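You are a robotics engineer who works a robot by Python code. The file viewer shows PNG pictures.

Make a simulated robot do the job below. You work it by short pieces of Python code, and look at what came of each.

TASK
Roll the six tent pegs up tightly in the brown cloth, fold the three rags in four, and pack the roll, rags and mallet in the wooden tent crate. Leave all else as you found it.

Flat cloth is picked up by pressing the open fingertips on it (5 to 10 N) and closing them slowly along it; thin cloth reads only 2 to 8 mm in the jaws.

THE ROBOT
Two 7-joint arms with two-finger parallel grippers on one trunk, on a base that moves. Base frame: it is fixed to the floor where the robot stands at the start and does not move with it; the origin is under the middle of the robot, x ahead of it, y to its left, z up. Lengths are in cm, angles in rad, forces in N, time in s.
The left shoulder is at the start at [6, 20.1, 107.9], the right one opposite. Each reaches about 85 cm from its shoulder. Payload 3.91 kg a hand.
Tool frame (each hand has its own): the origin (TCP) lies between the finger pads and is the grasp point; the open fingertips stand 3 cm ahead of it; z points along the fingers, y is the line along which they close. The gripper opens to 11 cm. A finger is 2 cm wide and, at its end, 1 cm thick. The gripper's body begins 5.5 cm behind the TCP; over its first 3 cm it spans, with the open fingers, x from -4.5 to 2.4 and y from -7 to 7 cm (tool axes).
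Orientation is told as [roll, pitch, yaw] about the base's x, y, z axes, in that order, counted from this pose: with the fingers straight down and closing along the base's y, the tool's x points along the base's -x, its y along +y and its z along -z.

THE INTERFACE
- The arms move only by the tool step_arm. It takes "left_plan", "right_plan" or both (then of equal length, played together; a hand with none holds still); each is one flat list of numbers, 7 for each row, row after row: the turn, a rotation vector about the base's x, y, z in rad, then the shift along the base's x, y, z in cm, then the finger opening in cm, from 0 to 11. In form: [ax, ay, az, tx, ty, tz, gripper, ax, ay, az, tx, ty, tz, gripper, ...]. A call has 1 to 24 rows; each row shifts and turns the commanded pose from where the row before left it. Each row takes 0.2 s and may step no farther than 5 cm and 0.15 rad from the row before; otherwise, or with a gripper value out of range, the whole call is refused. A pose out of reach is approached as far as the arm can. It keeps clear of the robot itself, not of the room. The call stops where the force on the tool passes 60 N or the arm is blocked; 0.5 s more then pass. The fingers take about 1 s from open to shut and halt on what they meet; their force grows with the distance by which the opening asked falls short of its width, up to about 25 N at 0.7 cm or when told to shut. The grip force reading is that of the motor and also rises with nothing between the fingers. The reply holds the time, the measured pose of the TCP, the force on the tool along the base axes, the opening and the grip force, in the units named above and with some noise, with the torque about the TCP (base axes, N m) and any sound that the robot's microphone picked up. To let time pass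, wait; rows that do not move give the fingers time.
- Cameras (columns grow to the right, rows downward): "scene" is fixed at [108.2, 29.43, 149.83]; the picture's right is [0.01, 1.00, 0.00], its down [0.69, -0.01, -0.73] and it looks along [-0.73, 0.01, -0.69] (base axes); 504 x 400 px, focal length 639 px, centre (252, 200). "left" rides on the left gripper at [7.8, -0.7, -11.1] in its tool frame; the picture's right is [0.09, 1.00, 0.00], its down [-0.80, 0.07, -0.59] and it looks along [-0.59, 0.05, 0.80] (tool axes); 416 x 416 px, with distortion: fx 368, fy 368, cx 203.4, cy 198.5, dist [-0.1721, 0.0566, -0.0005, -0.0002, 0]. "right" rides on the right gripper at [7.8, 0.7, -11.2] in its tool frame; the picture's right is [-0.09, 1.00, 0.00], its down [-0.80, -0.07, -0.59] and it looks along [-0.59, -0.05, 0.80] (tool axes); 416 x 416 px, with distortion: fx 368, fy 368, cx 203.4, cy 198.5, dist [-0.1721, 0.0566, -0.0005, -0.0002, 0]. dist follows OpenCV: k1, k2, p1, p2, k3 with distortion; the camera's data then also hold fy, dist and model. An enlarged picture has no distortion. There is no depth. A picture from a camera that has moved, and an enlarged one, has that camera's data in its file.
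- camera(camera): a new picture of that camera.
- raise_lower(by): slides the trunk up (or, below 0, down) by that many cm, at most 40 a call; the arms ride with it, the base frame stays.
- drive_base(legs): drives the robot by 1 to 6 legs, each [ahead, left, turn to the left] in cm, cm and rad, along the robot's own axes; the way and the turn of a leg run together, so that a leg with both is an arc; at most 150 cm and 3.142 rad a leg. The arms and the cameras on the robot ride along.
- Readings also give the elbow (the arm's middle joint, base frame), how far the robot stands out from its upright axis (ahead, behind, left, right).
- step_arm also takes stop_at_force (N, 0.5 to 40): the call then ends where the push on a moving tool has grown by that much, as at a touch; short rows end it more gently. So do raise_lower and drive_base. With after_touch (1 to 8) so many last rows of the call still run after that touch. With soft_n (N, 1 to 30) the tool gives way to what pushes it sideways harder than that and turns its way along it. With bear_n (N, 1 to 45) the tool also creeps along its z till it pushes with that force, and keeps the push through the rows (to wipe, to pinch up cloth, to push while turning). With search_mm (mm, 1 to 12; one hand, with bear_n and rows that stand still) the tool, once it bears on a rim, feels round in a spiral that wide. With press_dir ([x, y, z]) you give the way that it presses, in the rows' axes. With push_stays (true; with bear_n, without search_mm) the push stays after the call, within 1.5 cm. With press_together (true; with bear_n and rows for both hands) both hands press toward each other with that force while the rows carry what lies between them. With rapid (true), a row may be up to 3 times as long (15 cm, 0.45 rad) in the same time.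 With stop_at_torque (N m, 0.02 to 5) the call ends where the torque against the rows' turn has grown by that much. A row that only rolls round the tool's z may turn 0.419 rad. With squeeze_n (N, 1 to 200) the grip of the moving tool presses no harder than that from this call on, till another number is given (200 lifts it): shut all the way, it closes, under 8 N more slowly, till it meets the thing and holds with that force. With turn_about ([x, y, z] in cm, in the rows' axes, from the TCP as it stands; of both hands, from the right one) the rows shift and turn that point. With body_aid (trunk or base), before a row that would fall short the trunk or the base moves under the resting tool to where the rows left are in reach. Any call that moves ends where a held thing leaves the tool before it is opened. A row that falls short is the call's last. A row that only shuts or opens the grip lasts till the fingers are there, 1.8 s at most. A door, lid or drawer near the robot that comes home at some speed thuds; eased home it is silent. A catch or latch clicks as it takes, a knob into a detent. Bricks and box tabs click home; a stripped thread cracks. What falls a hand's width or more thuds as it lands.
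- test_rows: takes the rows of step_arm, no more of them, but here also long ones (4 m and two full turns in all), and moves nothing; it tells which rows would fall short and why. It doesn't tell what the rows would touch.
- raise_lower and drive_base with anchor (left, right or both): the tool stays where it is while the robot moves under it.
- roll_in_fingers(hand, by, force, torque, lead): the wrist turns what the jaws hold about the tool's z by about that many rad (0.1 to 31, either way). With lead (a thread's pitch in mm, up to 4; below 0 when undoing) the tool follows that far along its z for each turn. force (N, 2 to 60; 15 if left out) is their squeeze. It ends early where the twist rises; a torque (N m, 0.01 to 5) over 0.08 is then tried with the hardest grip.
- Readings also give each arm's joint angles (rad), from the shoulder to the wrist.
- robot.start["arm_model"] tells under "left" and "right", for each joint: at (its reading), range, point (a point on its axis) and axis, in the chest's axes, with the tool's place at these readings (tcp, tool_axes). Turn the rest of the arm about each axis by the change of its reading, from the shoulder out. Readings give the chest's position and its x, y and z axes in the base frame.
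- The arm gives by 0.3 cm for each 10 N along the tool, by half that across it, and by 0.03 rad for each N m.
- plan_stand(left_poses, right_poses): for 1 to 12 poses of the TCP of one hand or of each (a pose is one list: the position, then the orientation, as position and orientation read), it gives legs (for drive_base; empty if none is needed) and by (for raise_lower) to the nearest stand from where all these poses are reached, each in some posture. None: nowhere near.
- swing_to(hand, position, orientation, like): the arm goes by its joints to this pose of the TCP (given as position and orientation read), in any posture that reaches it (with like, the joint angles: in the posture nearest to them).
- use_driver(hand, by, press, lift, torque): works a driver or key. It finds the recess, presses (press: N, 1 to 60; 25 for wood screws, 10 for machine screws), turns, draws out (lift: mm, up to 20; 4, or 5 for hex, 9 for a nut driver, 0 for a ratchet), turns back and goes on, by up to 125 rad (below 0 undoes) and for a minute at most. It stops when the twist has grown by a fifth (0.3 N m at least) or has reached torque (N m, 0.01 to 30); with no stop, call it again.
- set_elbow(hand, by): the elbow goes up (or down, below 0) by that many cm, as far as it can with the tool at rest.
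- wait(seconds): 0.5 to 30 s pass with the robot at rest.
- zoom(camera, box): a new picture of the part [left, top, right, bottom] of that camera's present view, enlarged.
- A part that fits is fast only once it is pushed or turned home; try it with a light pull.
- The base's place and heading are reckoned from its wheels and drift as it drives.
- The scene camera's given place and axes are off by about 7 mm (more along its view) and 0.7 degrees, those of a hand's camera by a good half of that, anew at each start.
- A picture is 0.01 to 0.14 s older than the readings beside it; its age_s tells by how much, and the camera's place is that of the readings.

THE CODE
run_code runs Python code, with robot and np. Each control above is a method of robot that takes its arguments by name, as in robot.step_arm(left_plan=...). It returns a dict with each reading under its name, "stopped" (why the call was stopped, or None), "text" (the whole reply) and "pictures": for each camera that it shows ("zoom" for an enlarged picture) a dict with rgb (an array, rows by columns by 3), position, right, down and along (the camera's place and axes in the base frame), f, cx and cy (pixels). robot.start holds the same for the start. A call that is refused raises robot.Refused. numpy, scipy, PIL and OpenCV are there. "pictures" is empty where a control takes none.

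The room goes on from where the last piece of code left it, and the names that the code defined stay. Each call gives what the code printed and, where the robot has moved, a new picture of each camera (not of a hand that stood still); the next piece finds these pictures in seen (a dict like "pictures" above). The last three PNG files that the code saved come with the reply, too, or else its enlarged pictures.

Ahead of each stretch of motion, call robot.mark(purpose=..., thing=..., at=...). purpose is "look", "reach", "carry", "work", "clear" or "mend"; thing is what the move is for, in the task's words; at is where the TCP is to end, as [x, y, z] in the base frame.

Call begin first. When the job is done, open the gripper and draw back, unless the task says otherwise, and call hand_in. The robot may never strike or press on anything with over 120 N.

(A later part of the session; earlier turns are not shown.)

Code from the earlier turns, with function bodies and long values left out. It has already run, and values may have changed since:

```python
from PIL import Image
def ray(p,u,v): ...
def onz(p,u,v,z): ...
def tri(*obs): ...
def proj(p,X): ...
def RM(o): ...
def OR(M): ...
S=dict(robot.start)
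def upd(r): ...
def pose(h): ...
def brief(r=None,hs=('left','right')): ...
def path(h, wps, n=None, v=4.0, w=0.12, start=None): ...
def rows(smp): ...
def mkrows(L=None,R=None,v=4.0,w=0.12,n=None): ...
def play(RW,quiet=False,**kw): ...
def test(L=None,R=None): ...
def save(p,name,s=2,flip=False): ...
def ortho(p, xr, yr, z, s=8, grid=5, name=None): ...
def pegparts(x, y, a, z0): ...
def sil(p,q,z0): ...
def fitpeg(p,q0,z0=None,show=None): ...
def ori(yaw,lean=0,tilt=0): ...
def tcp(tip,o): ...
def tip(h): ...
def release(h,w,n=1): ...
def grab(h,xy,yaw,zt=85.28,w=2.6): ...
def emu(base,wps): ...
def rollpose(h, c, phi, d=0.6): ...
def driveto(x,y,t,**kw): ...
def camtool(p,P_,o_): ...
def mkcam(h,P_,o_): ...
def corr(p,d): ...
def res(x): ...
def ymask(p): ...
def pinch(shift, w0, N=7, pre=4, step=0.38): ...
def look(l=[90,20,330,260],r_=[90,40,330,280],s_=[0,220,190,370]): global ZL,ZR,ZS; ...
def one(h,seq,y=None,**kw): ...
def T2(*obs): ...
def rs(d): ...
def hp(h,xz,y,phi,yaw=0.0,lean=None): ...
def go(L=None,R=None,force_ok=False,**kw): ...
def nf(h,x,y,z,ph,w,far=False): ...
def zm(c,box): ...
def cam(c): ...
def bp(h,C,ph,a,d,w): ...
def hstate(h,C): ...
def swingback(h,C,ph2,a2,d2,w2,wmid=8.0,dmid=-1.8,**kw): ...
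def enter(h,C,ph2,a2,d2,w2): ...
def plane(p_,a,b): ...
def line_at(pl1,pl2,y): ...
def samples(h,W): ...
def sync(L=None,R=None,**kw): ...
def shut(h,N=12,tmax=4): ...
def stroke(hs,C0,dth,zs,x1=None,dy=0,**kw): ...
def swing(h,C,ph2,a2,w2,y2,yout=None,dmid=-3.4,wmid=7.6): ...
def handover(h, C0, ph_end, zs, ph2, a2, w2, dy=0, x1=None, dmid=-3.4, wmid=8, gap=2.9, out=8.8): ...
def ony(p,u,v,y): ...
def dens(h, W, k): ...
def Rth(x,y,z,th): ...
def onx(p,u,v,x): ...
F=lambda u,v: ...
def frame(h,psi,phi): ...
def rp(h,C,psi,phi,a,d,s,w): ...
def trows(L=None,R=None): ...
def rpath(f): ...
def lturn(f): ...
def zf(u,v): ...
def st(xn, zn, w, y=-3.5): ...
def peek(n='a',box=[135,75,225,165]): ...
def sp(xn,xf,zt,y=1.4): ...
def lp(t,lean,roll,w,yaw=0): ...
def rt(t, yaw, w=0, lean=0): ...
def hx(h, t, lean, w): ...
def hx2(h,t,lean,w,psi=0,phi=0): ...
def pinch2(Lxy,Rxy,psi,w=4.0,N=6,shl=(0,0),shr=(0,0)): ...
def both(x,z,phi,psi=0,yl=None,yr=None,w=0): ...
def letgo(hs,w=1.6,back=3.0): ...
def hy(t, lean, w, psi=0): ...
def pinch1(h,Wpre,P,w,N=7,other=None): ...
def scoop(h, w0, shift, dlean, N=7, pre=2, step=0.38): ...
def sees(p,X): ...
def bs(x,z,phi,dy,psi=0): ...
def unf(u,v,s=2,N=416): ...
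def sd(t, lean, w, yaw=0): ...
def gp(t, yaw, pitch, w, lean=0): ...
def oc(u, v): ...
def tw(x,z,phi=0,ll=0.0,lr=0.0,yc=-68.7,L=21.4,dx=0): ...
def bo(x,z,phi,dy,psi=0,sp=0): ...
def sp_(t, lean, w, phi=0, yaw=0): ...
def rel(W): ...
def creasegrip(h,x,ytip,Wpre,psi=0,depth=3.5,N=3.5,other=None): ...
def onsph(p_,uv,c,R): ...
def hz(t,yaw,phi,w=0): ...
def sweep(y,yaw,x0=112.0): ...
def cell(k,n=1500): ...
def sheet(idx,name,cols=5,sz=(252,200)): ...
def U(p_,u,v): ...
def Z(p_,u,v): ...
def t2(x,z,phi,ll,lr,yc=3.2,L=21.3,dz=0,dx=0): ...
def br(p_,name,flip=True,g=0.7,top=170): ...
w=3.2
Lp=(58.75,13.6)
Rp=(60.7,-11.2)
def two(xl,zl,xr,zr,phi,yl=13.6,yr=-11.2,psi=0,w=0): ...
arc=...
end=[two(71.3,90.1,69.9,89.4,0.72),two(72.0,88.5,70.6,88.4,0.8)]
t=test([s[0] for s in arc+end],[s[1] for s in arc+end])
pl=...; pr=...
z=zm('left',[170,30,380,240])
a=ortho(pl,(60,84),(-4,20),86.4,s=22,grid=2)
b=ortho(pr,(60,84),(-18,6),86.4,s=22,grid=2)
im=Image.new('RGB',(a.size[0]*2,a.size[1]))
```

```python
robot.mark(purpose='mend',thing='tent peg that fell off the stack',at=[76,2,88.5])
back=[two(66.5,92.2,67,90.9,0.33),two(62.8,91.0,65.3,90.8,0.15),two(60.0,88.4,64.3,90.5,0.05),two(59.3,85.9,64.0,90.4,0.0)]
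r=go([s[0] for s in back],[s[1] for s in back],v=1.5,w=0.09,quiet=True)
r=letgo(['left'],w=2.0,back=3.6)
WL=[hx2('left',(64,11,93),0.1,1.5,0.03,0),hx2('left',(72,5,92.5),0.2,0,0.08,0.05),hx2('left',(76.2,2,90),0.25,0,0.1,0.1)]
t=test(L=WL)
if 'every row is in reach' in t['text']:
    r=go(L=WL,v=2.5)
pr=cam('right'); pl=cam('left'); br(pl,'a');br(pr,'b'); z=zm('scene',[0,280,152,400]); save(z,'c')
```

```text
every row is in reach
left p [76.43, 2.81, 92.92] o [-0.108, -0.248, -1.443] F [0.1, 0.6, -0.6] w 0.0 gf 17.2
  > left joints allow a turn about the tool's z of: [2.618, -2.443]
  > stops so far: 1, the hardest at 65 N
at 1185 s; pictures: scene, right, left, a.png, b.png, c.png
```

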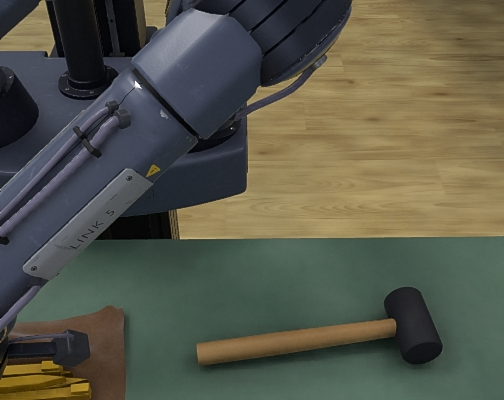

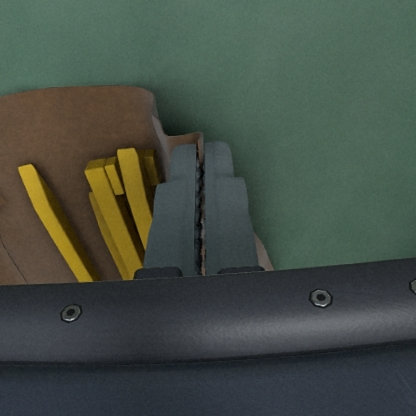

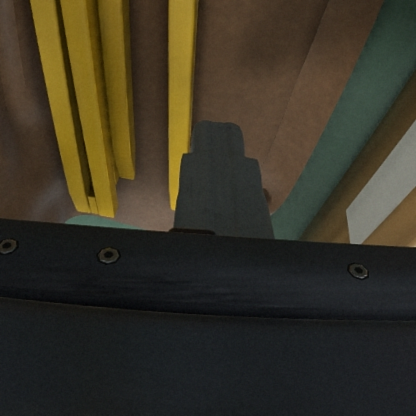

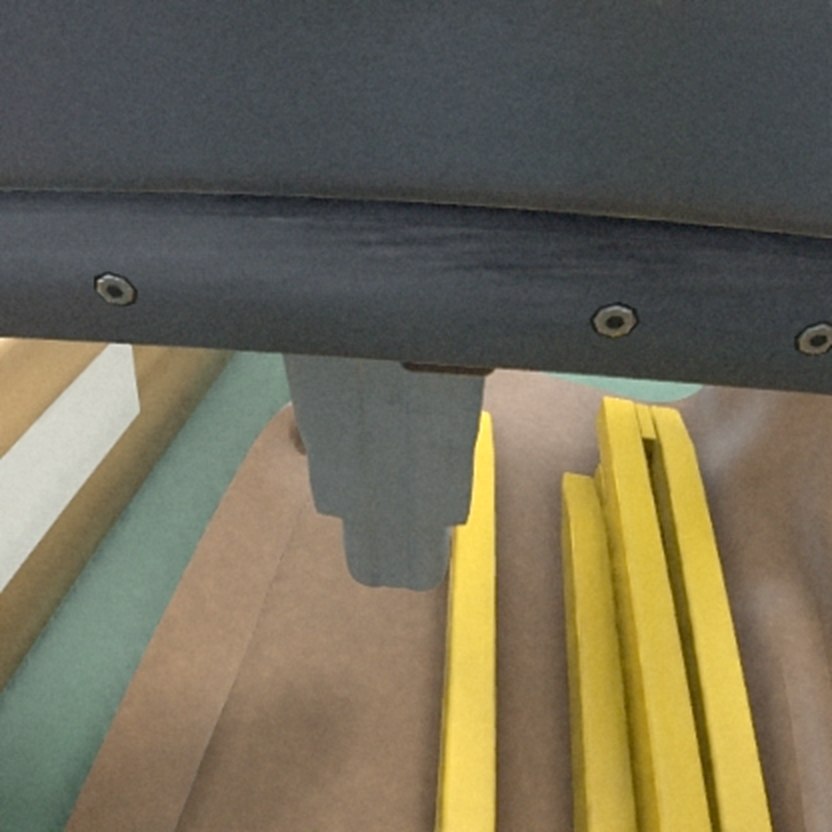

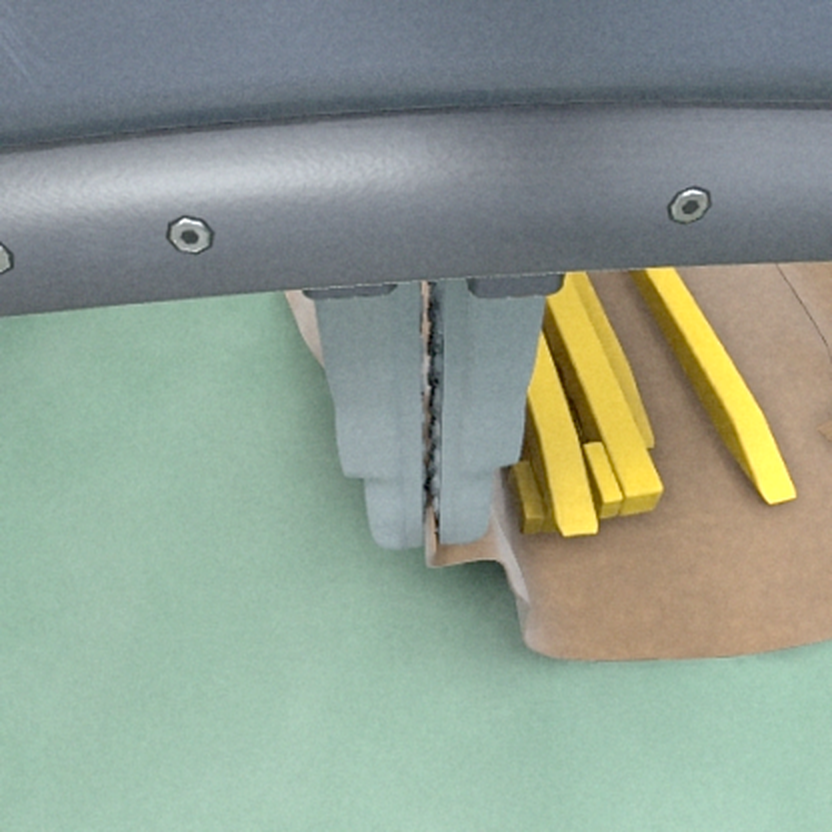

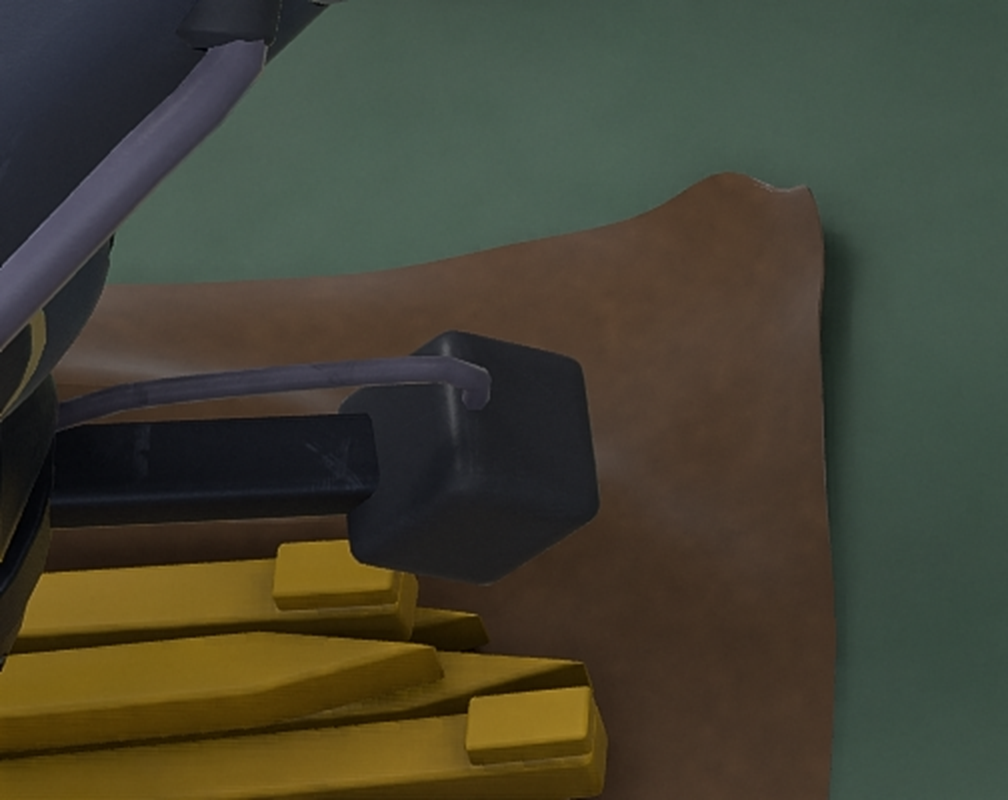

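```python
ortho(pl,(62,84),(-14,14),86.4,s=30,grid=1,name='o')
r=go(L=[hx2('left',(76.1,0.8,86.2),0.15,0,0.08,0.1)],v=1.5,quiet=True)
r=go(L=[hx2('left',(76.1,0.8,85.15),0.15,0,0.08,0.1)],v=0.3,stop_at_force=2.5)
print(tip('left'))
rw=[[0,0,0,0,0,-0.05,0]]+[[0,0,0,-0.2,-0.016,0.02,w] for w in (0.4,0.8,1.2,1.6,2.0,2.4)]+[[0,0,0,0,0,0,2.4]]
r=play({'left':rw})
pr=cam('right'); pl=cam('left'); br(pl,'a');br(pr,'b')
```

```text
left p [76.36, 1.23, 88.33] o [-0.103, -0.152, -1.478] F [0.2, 0.9, 0.1] w 0.0 gf 17.0
STOPPED: stopped in row 4 (left hand): the force on the tool changed by as much as was asked; the commanded pose now lies on the row's line, as far along as the tool got
  > left joints allow a turn about the tool's z of: [2.618, -1.745]
  > stops so far: 1, the hardest at 65 N
  > stopped in row 4 (left hand): the force on the tool changed by as much as was asked; the commanded pose now lies on the row's line, as far along as the tool got
[76.095  0.752 85.38 ]
left p [75.2, 1.13, 88.43] o [-0.101, -0.152, -1.476] F [0.7, 0.6, 2.0] w 2.41 gf 0.1
  > left joints allow a turn about the tool's z of: [2.618, -1.571]
  > stops so far: 1, the hardest at 65 N
at 1189 s; pictures: scene, left, o.png, a.png, b.png
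```

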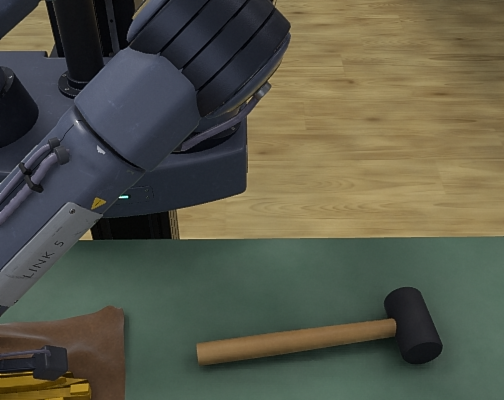

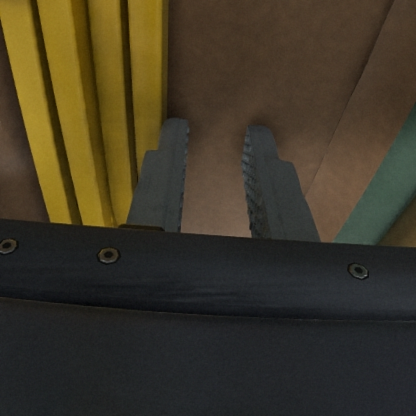

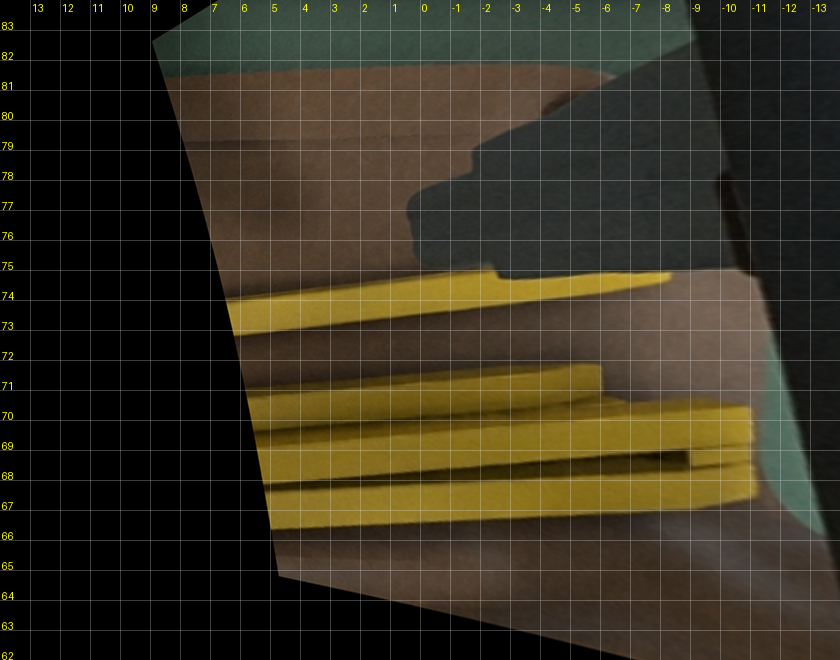

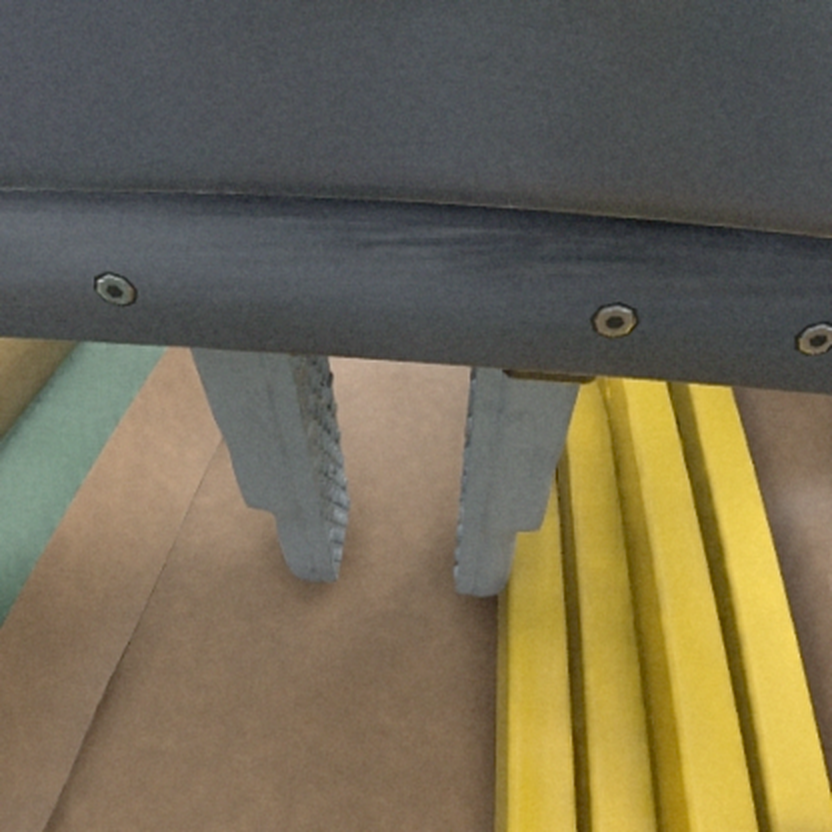

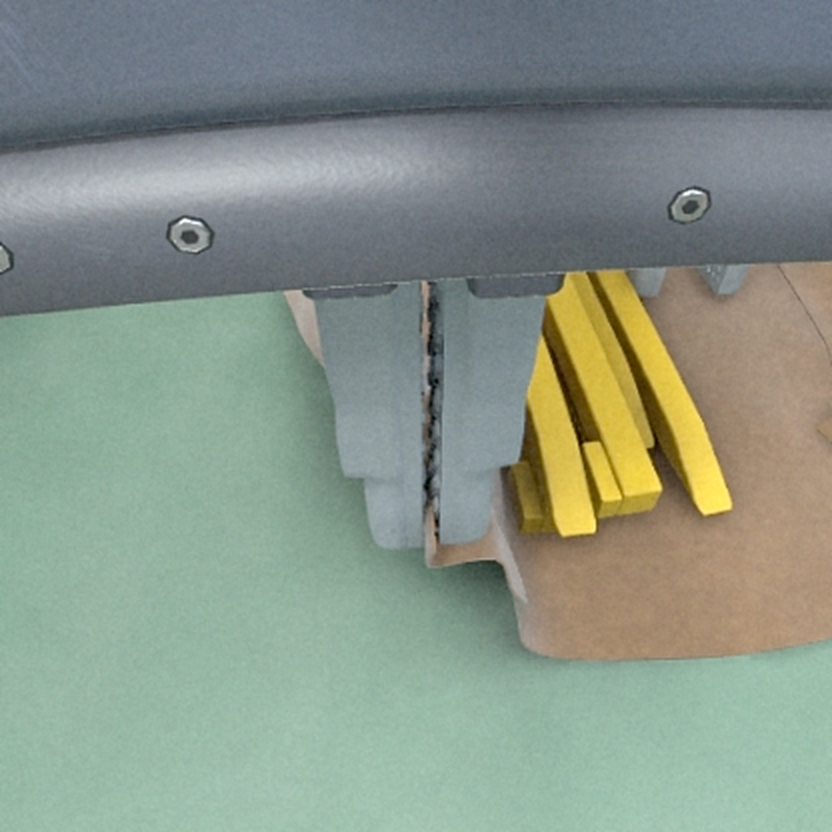

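```python
r=play({'left':[[0,0,0,-0.18,0,0.02,2.75],[0,0,0,0,0,0,2.75],[0,0,0,0.2,0,0.6,2.75]]},quiet=True)
robot.mark(purpose='reach',thing='brown cloth (near left corner)',at=[59,13.6,92.5])
WL=[hx2('left',(75,1.5,89.5),0.15,2.8,0.08,0.1),hx2('left',(70,7,92.5),0.12,3,0.05,0.05),hx2('left',(62,12.5,92),0.04,3.4,0,0),hx2('left',(59,13.6,89.5),0,3.6,0,-0.05)]
r=go(L=WL,v=2.8)
pl=cam('left'); br(pl,'a'); z=zm('scene',[0,280,152,400]); save(z,'c'); ps=cam('scene'); ortho(pl,(54,76),(2,20),85.4,s=30,grid=1,name='o')
```

```text
left p [58.82, 13.58, 92.53] o [0.047, -0.004, -1.571] F [0.7, 0.7, -0.1] w 3.71 gf 0.1
  > left joints allow a turn about the tool's z of: [3.142, -0.349]
  > stops so far: 1, the hardest at 65 N
at 1193 s; pictures: scene, left, a.png, c.png, o.png
```

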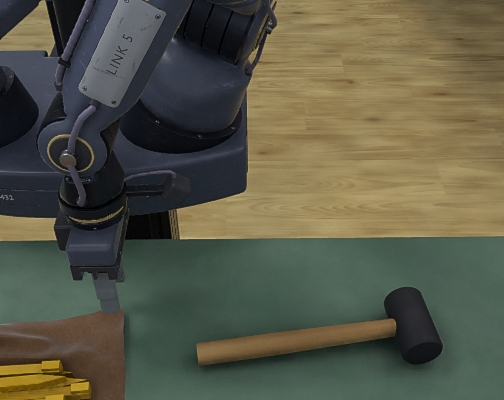

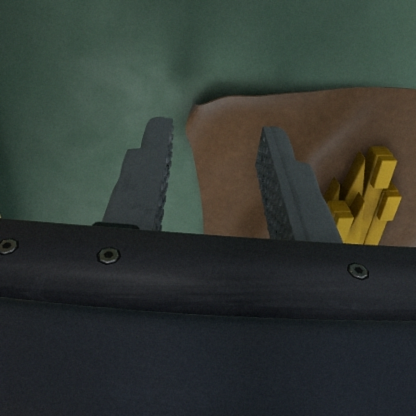

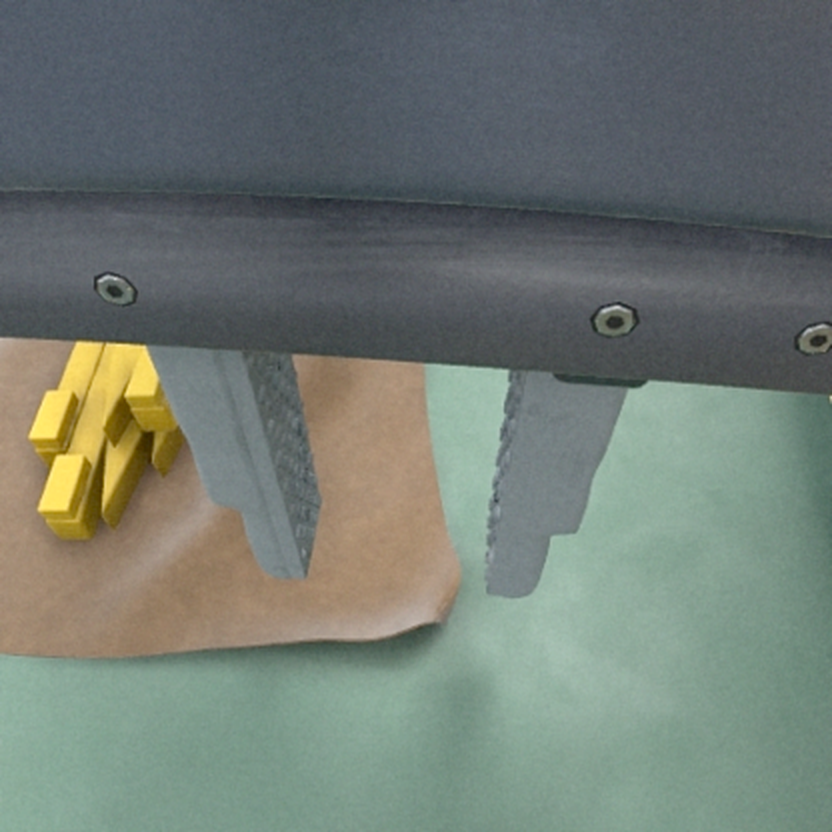

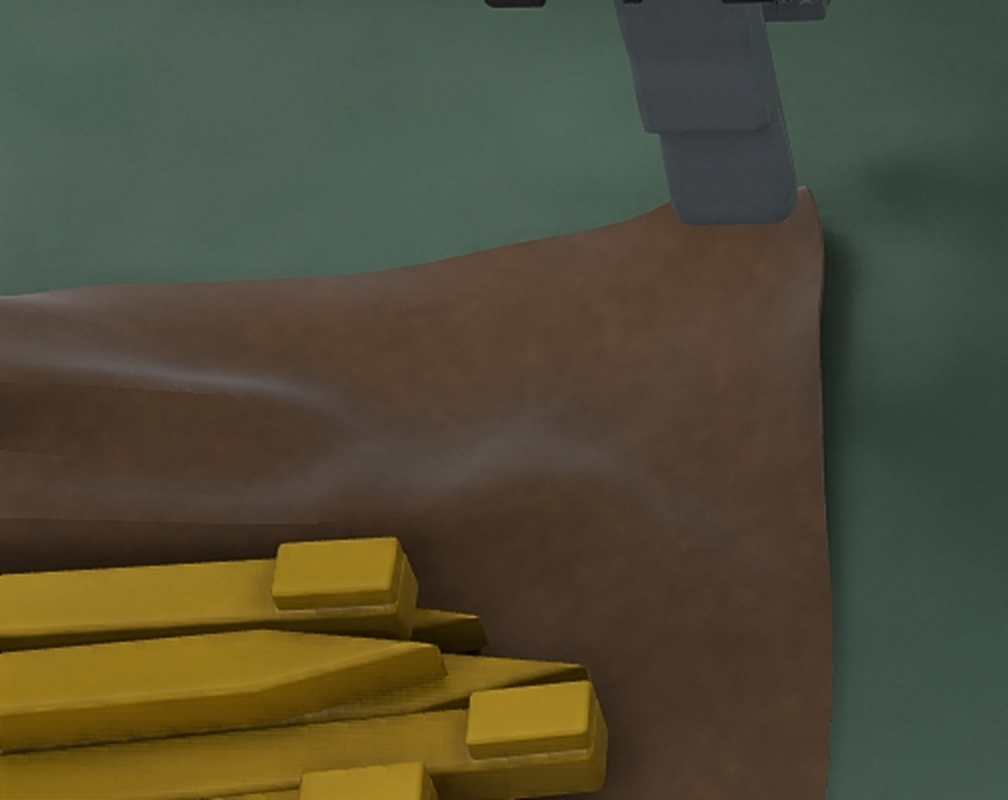

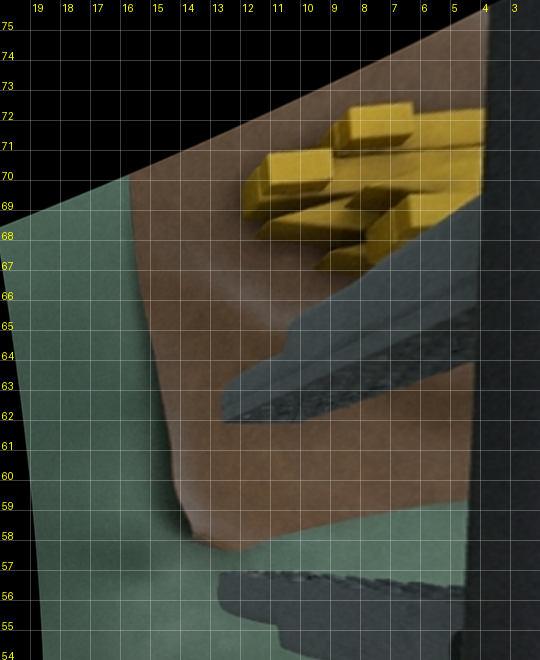

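```python
c,e=tri(U(pl,440,622),(ps,808*152/1008,280+187*120/800));print(c,e)
Lp=(58.5,13.2);w=3.0
go(L=[hx2('left',(*Lp,86.0),0,w,0,-0.05)],v=1.5,quiet=True)
go(L=[hx2('left',(*Lp,85.2),0,w,0,-0.05)],v=0.4,stop_at_force=3,quiet=True)
robot.mark(purpose='work',thing='brown cloth (first flap over the pegs)',at=[71.5,13.2,90.5])
r=pinch({'left':(1.0,0)},w,N=5,pre=2)
if S['left_grasp_force']<12: r=play({'left':[[0]*7]},squeeze_n=200)
z=zm('left',[130,40,290,200]);br(z,'a');z=zm('scene',[0,280,152,400]); save(z,'c')
```

```text
[58.108 14.038 85.861] [0.23, 0.23]
left p [59.28, 13.21, 88.12] o [0.049, 0.002, -1.574] F [-0.3, 0.3, 5.3] w 0.2 gf 11.0
  > left joints allow a turn about the tool's z of: [3.316, -1.047]
  > stops so far: 1, the hardest at 65 N
left p [59.29, 13.21, 88.12] o [0.049, 0.002, -1.574] F [-0.4, 0.4, 5.7] w 0.2 gf 10.8
  > left joints allow a turn about the tool's z of: [3.316, -1.047]
  > stops so far: 1, the hardest at 65 N
at 1198 s; pictures: scene, left, a.png, c.png
```

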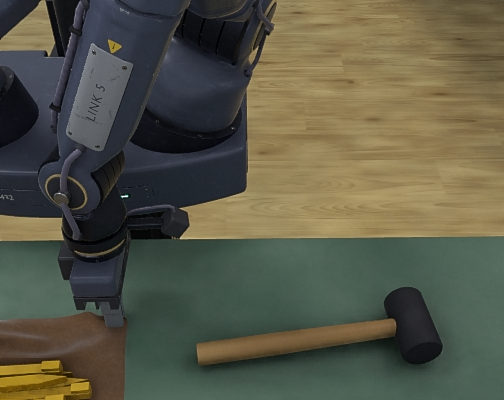

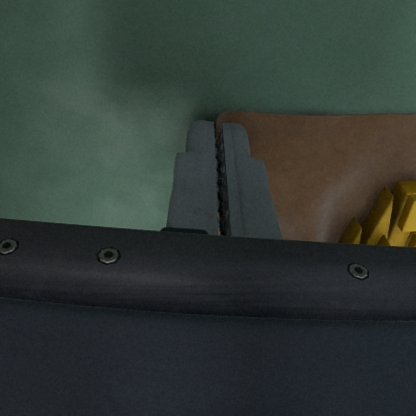

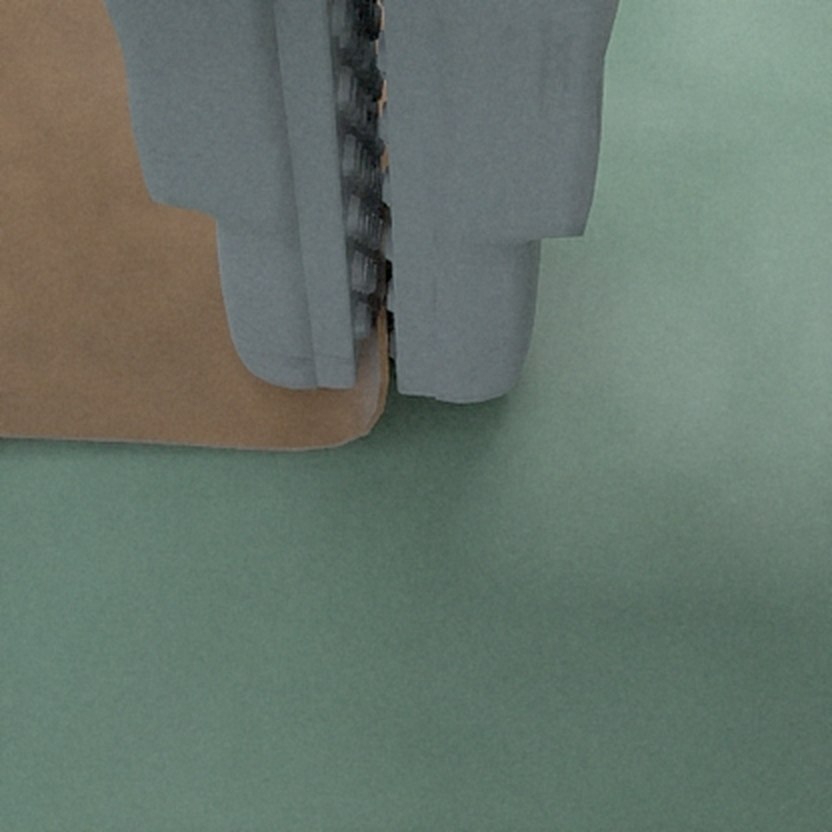

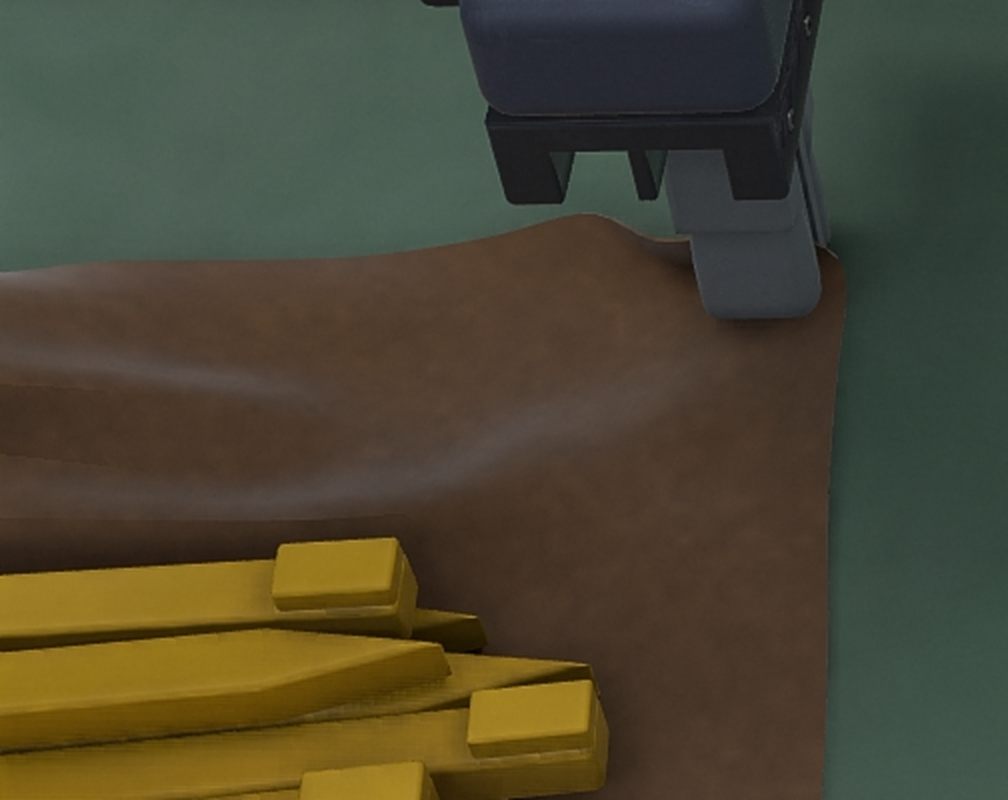

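```python
r=play({'left':[[0]*7]},squeeze_n=20,quiet=True);print(S['left_grasp_force'])
arc=[two(59.4,86.3,64,90.4,-0.03,yl=13.3),two(60.3,89,64.2,90.5,0.03,yl=13.5),two(63.2,91.7,65.3,90.9,0.15,yl=13.6),two(67,92.5,67.3,91.2,0.35),two(69.8,91.8,69.5,90.8,0.55),two(71.6,90.2,71.0,89.8,0.72)]
r=go([s[0] for s in arc],[s[1] for s in arc],v=1.1,w=0.07,squeeze_n=200)
z=zm('right',[20,40,260,280]);br(z,'a',top=140);z=zm('left',[140,10,380,250]);br(z,'b',top=140)
```

```text
24.3
left p [73.52, 13.6, 92.24] o [-0.719, 0.007, -1.569] F [-1.3, 1.0, -0.3] w 0.17 gf 25.0
right p [73.01, -11.19, 92.07] o [0.721, -0.002, 1.573] F [-0.1, -0.2, -0.1] w 0.2 gf 24.9
  > left joints allow a turn about the tool's z of: [2.269, -4.538]
  > right joints allow a turn about the tool's z of: [2.094, -4.363]
  > stops so far: 1, the hardest at 65 N
at 1204 s; pictures: scene, right, left, a.png, b.png
```

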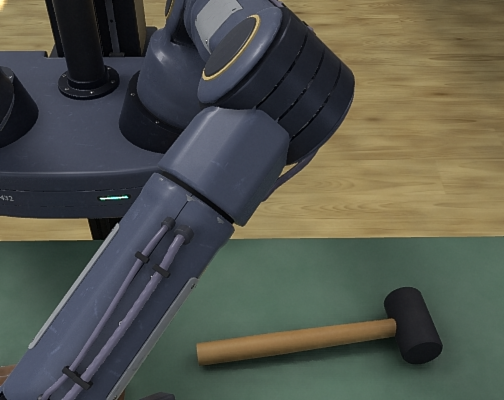

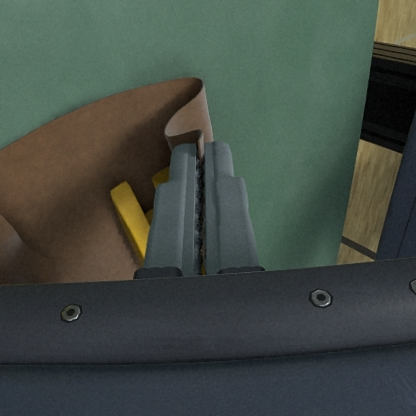

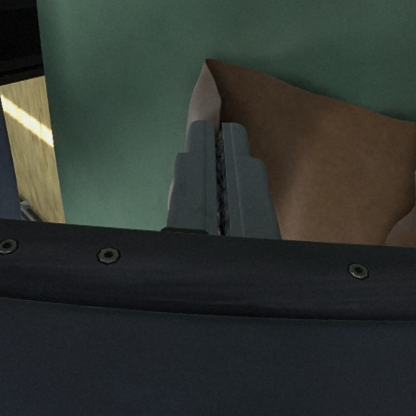

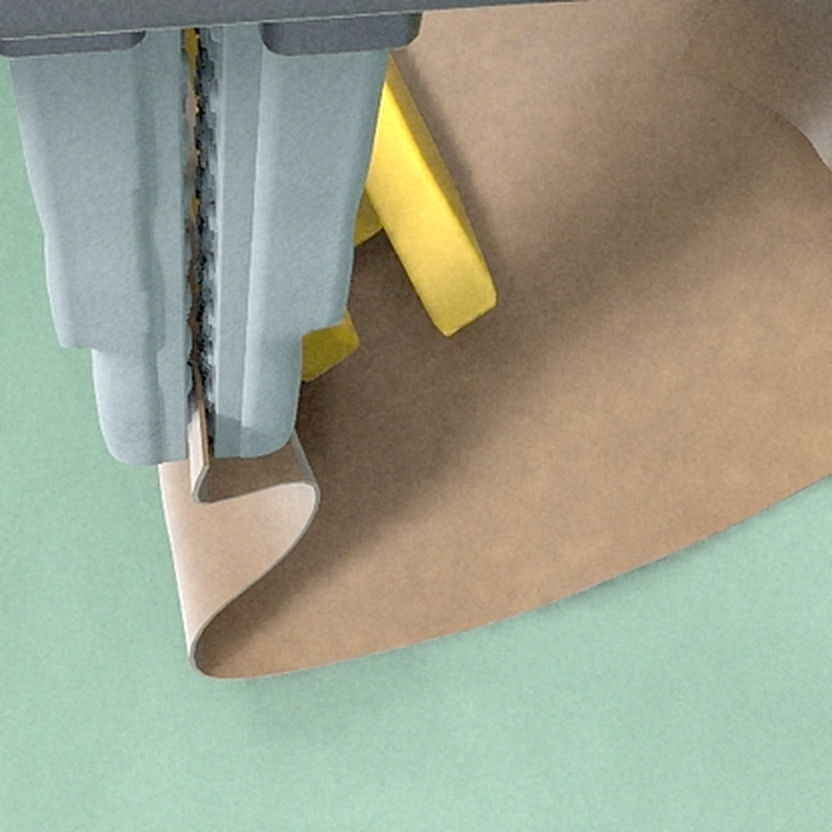

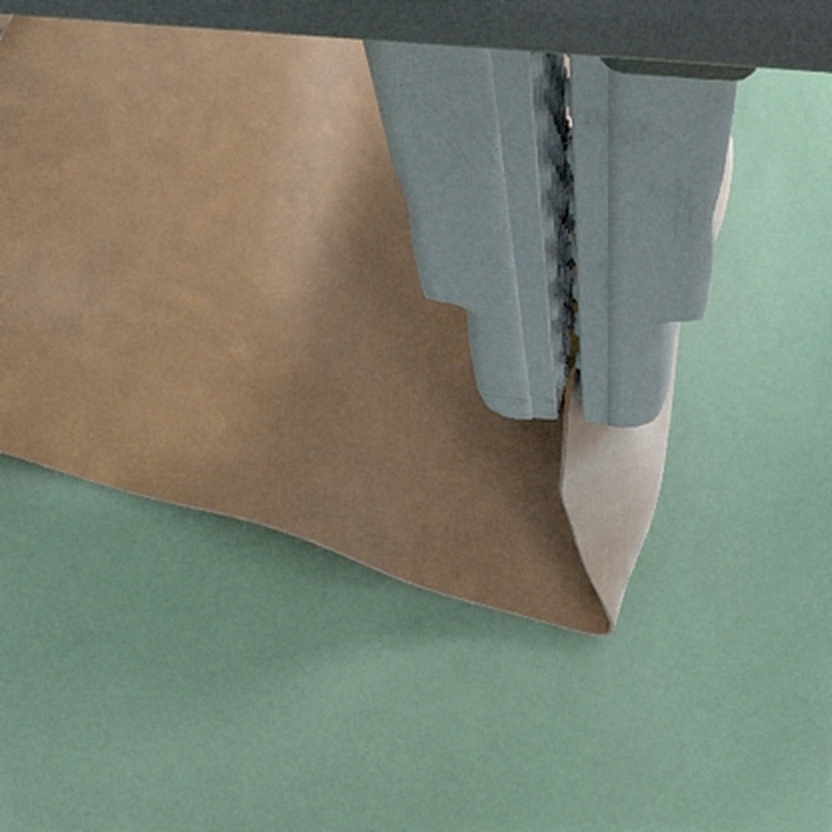

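```python
arc=[two(72.2,89.0,72.0,89.0,0.77),two(72.5,87.9,72.7,88.0,0.8)]
r=go([s[0] for s in arc],[s[1] for s in arc],v=0.6,w=0.05)
z=zm('right',[20,40,260,280]);br(z,'a',top=140);z=zm('left',[140,10,380,250]);br(z,'b',top=140)
```

```text
left p [74.8, 13.62, 90.42] o [-0.756, 0.007, -1.564] F [-4.4, 0.9, 11.0] w 0.17 gf 24.9
right p [74.86, -11.17, 90.21] o [0.775, 0.0, 1.571] F [-1.2, -0.4, 4.6] w 0.2 gf 24.9
  > left joints allow a turn about the tool's z of: [2.269, -4.538]
  > right joints allow a turn about the tool's z of: [1.92, -4.363]
  > stops so far: 1, the hardest at 65 N
at 1205 s; pictures: scene, right, left, a.png, b.png
```

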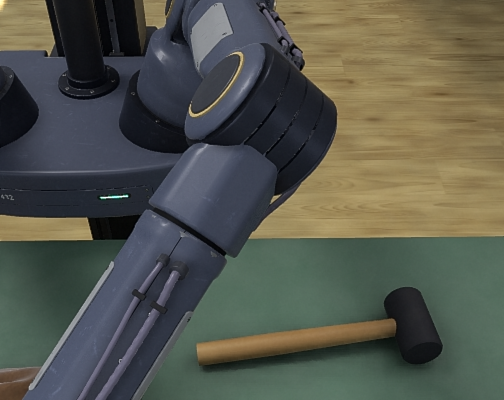

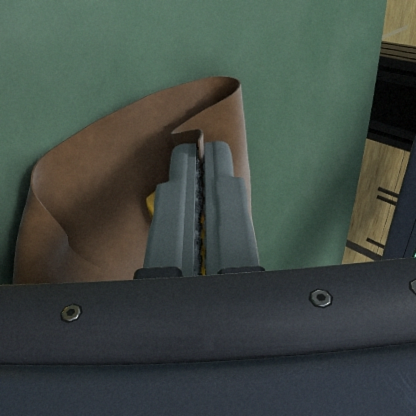

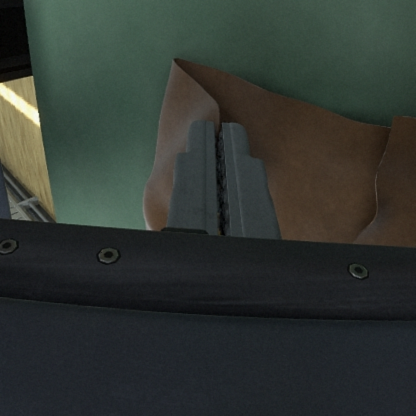

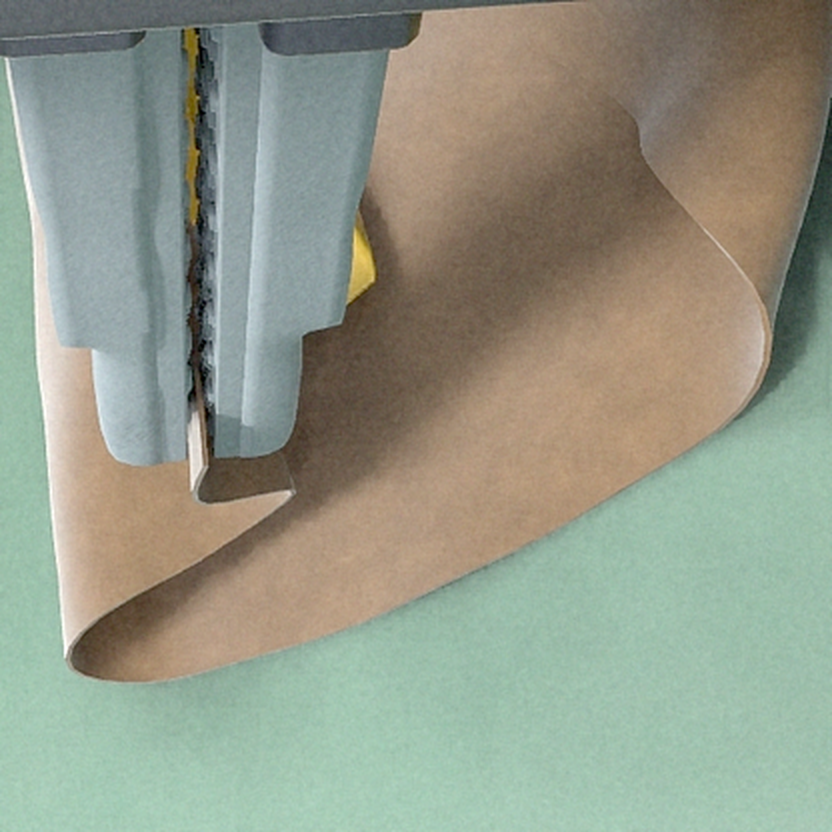

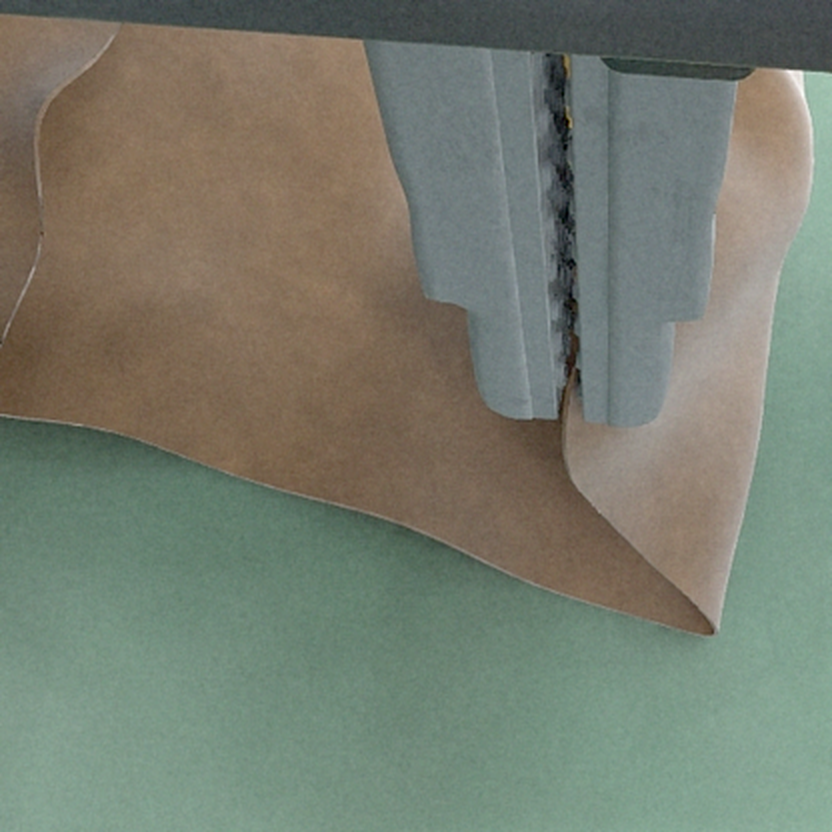

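```python
arc=[two(72.6,88.1,72.8,88.0,0.7),two(72.7,87.9,72.9,87.8,0.62)]
r=go([s[0] for s in arc],[s[1] for s in arc],v=0.6,w=0.06)
pr=cam('right'); pl=cam('left')
a=ortho(pl,(60,84),(-2,22),85.6,s=22,grid=2); b=ortho(pr,(60,84),(-20,4),85.6,s=22,grid=2)
im=Image.new('RGB',(a.size[0]*2,a.size[1])); im.paste(a,(0,0)); im.paste(b,(a.size[0],0)); im.save('o.png')
z=zm('scene',[0,320,100,400]); save(z,'c')
```

```text
left p [74.28, 13.65, 90.03] o [-0.661, -0.009, -1.578] F [-1.2, 0.8, -0.2] w 0.17 gf 25.1
right p [74.68, -11.23, 90.14] o [0.646, 0.0, 1.564] F [-0.1, -0.5, 0.6] w 0.2 gf 25.0
  > left joints allow a turn about the tool's z of: [2.269, -4.538]
  > right joints allow a turn about the tool's z of: [2.094, -4.363]
  > stops so far: 1, the hardest at 65 N
at 1207 s; pictures: scene, right, left, o.png, c.png
```

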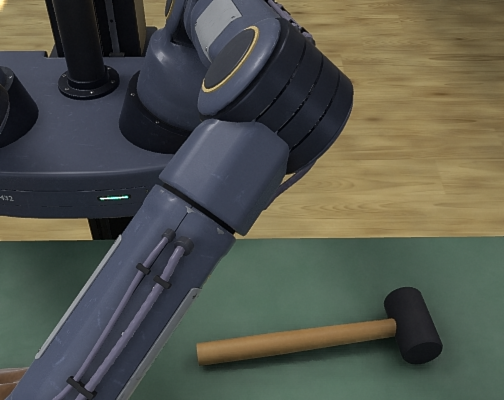

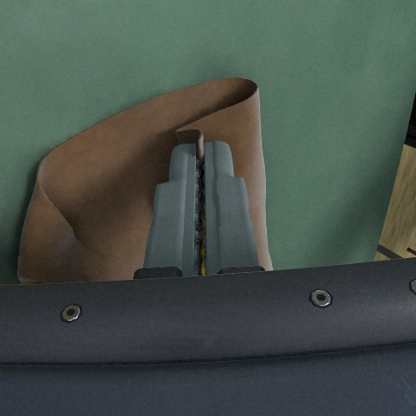

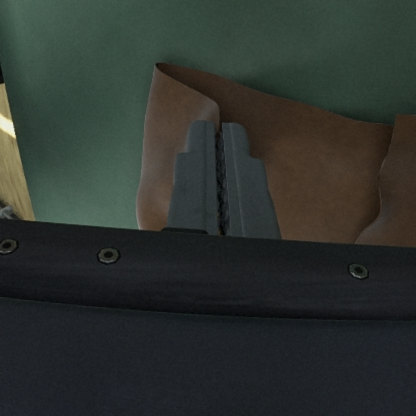

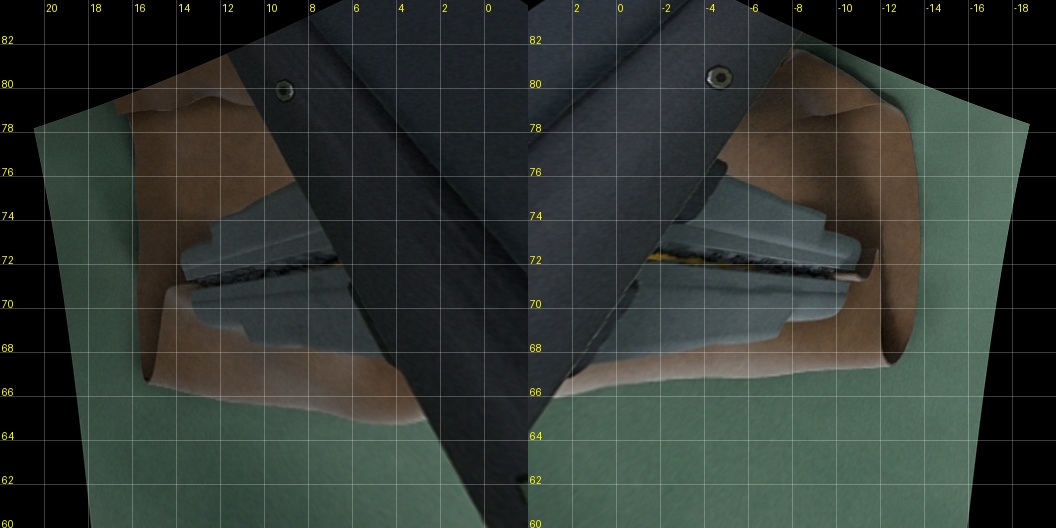

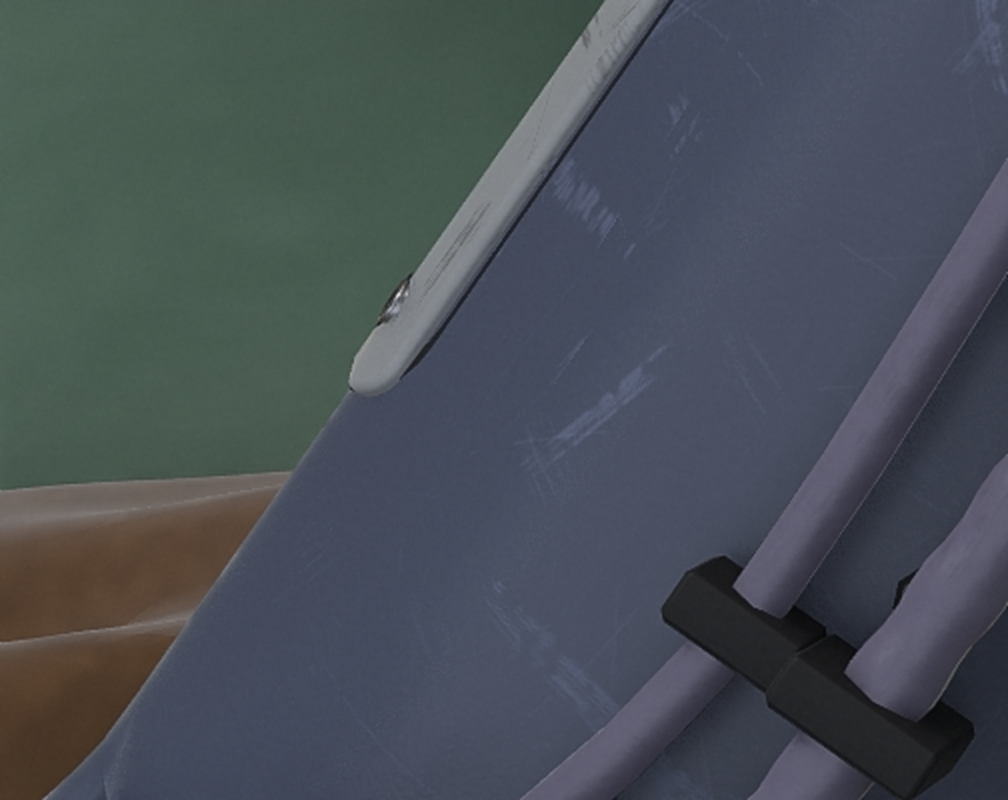

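```python
robot.mark(purpose='clear',thing='brown cloth',at=[77,13.6,97])
r=play({h:[[0,0,0,0,0,-0.2,0.8],[0,0,0,0.1,0,-0.1,1.4],[0,0,0,0.1,0,0,1.4],[0,0.0,0,0.6,0,0.5,1.4],[0,-0.06,0,0.6,0,0.9,1.4],[0,-0.08,0,0.3,0,1.2,1.6]] for h in ('left','right')},quiet=True,squeeze_n=200)
robot.mark(purpose='reach',thing='brown cloth (tail corners)',at=[77,13.6,97])
arc=[two(76,92.5,76,92.5,0.25,w=2.5),two(77.5,94.5,77.5,94.5,0,w=3,yl=13.8,yr=-10.8)]
r=go([s[0] for s in arc],[s[1] for s in arc],v=2,w=0.12)
pr=cam('right'); pl=cam('left')
br(pl,'a');br(pr,'b');z=zm('scene',[0,280,152,400]); save(z,'c')
```

```text
left p [77.49, 13.82, 97.54] o [0.0, -0.002, -1.571] F [0.5, 0.5, -0.1] w 2.99 gf 0.0
right p [77.52, -10.82, 97.43] o [0.003, 0.002, 1.573] F [-0.1, -0.4, -0.1] w 2.99 gf 0.0
  > left joints allow a turn about the tool's z of: [2.443, -4.363]
  > right joints allow a turn about the tool's z of: [2.269, -4.363]
  > stops so far: 1, the hardest at 65 N
at 1210 s; pictures: scene, right, left, a.png, b.png, c.png
```

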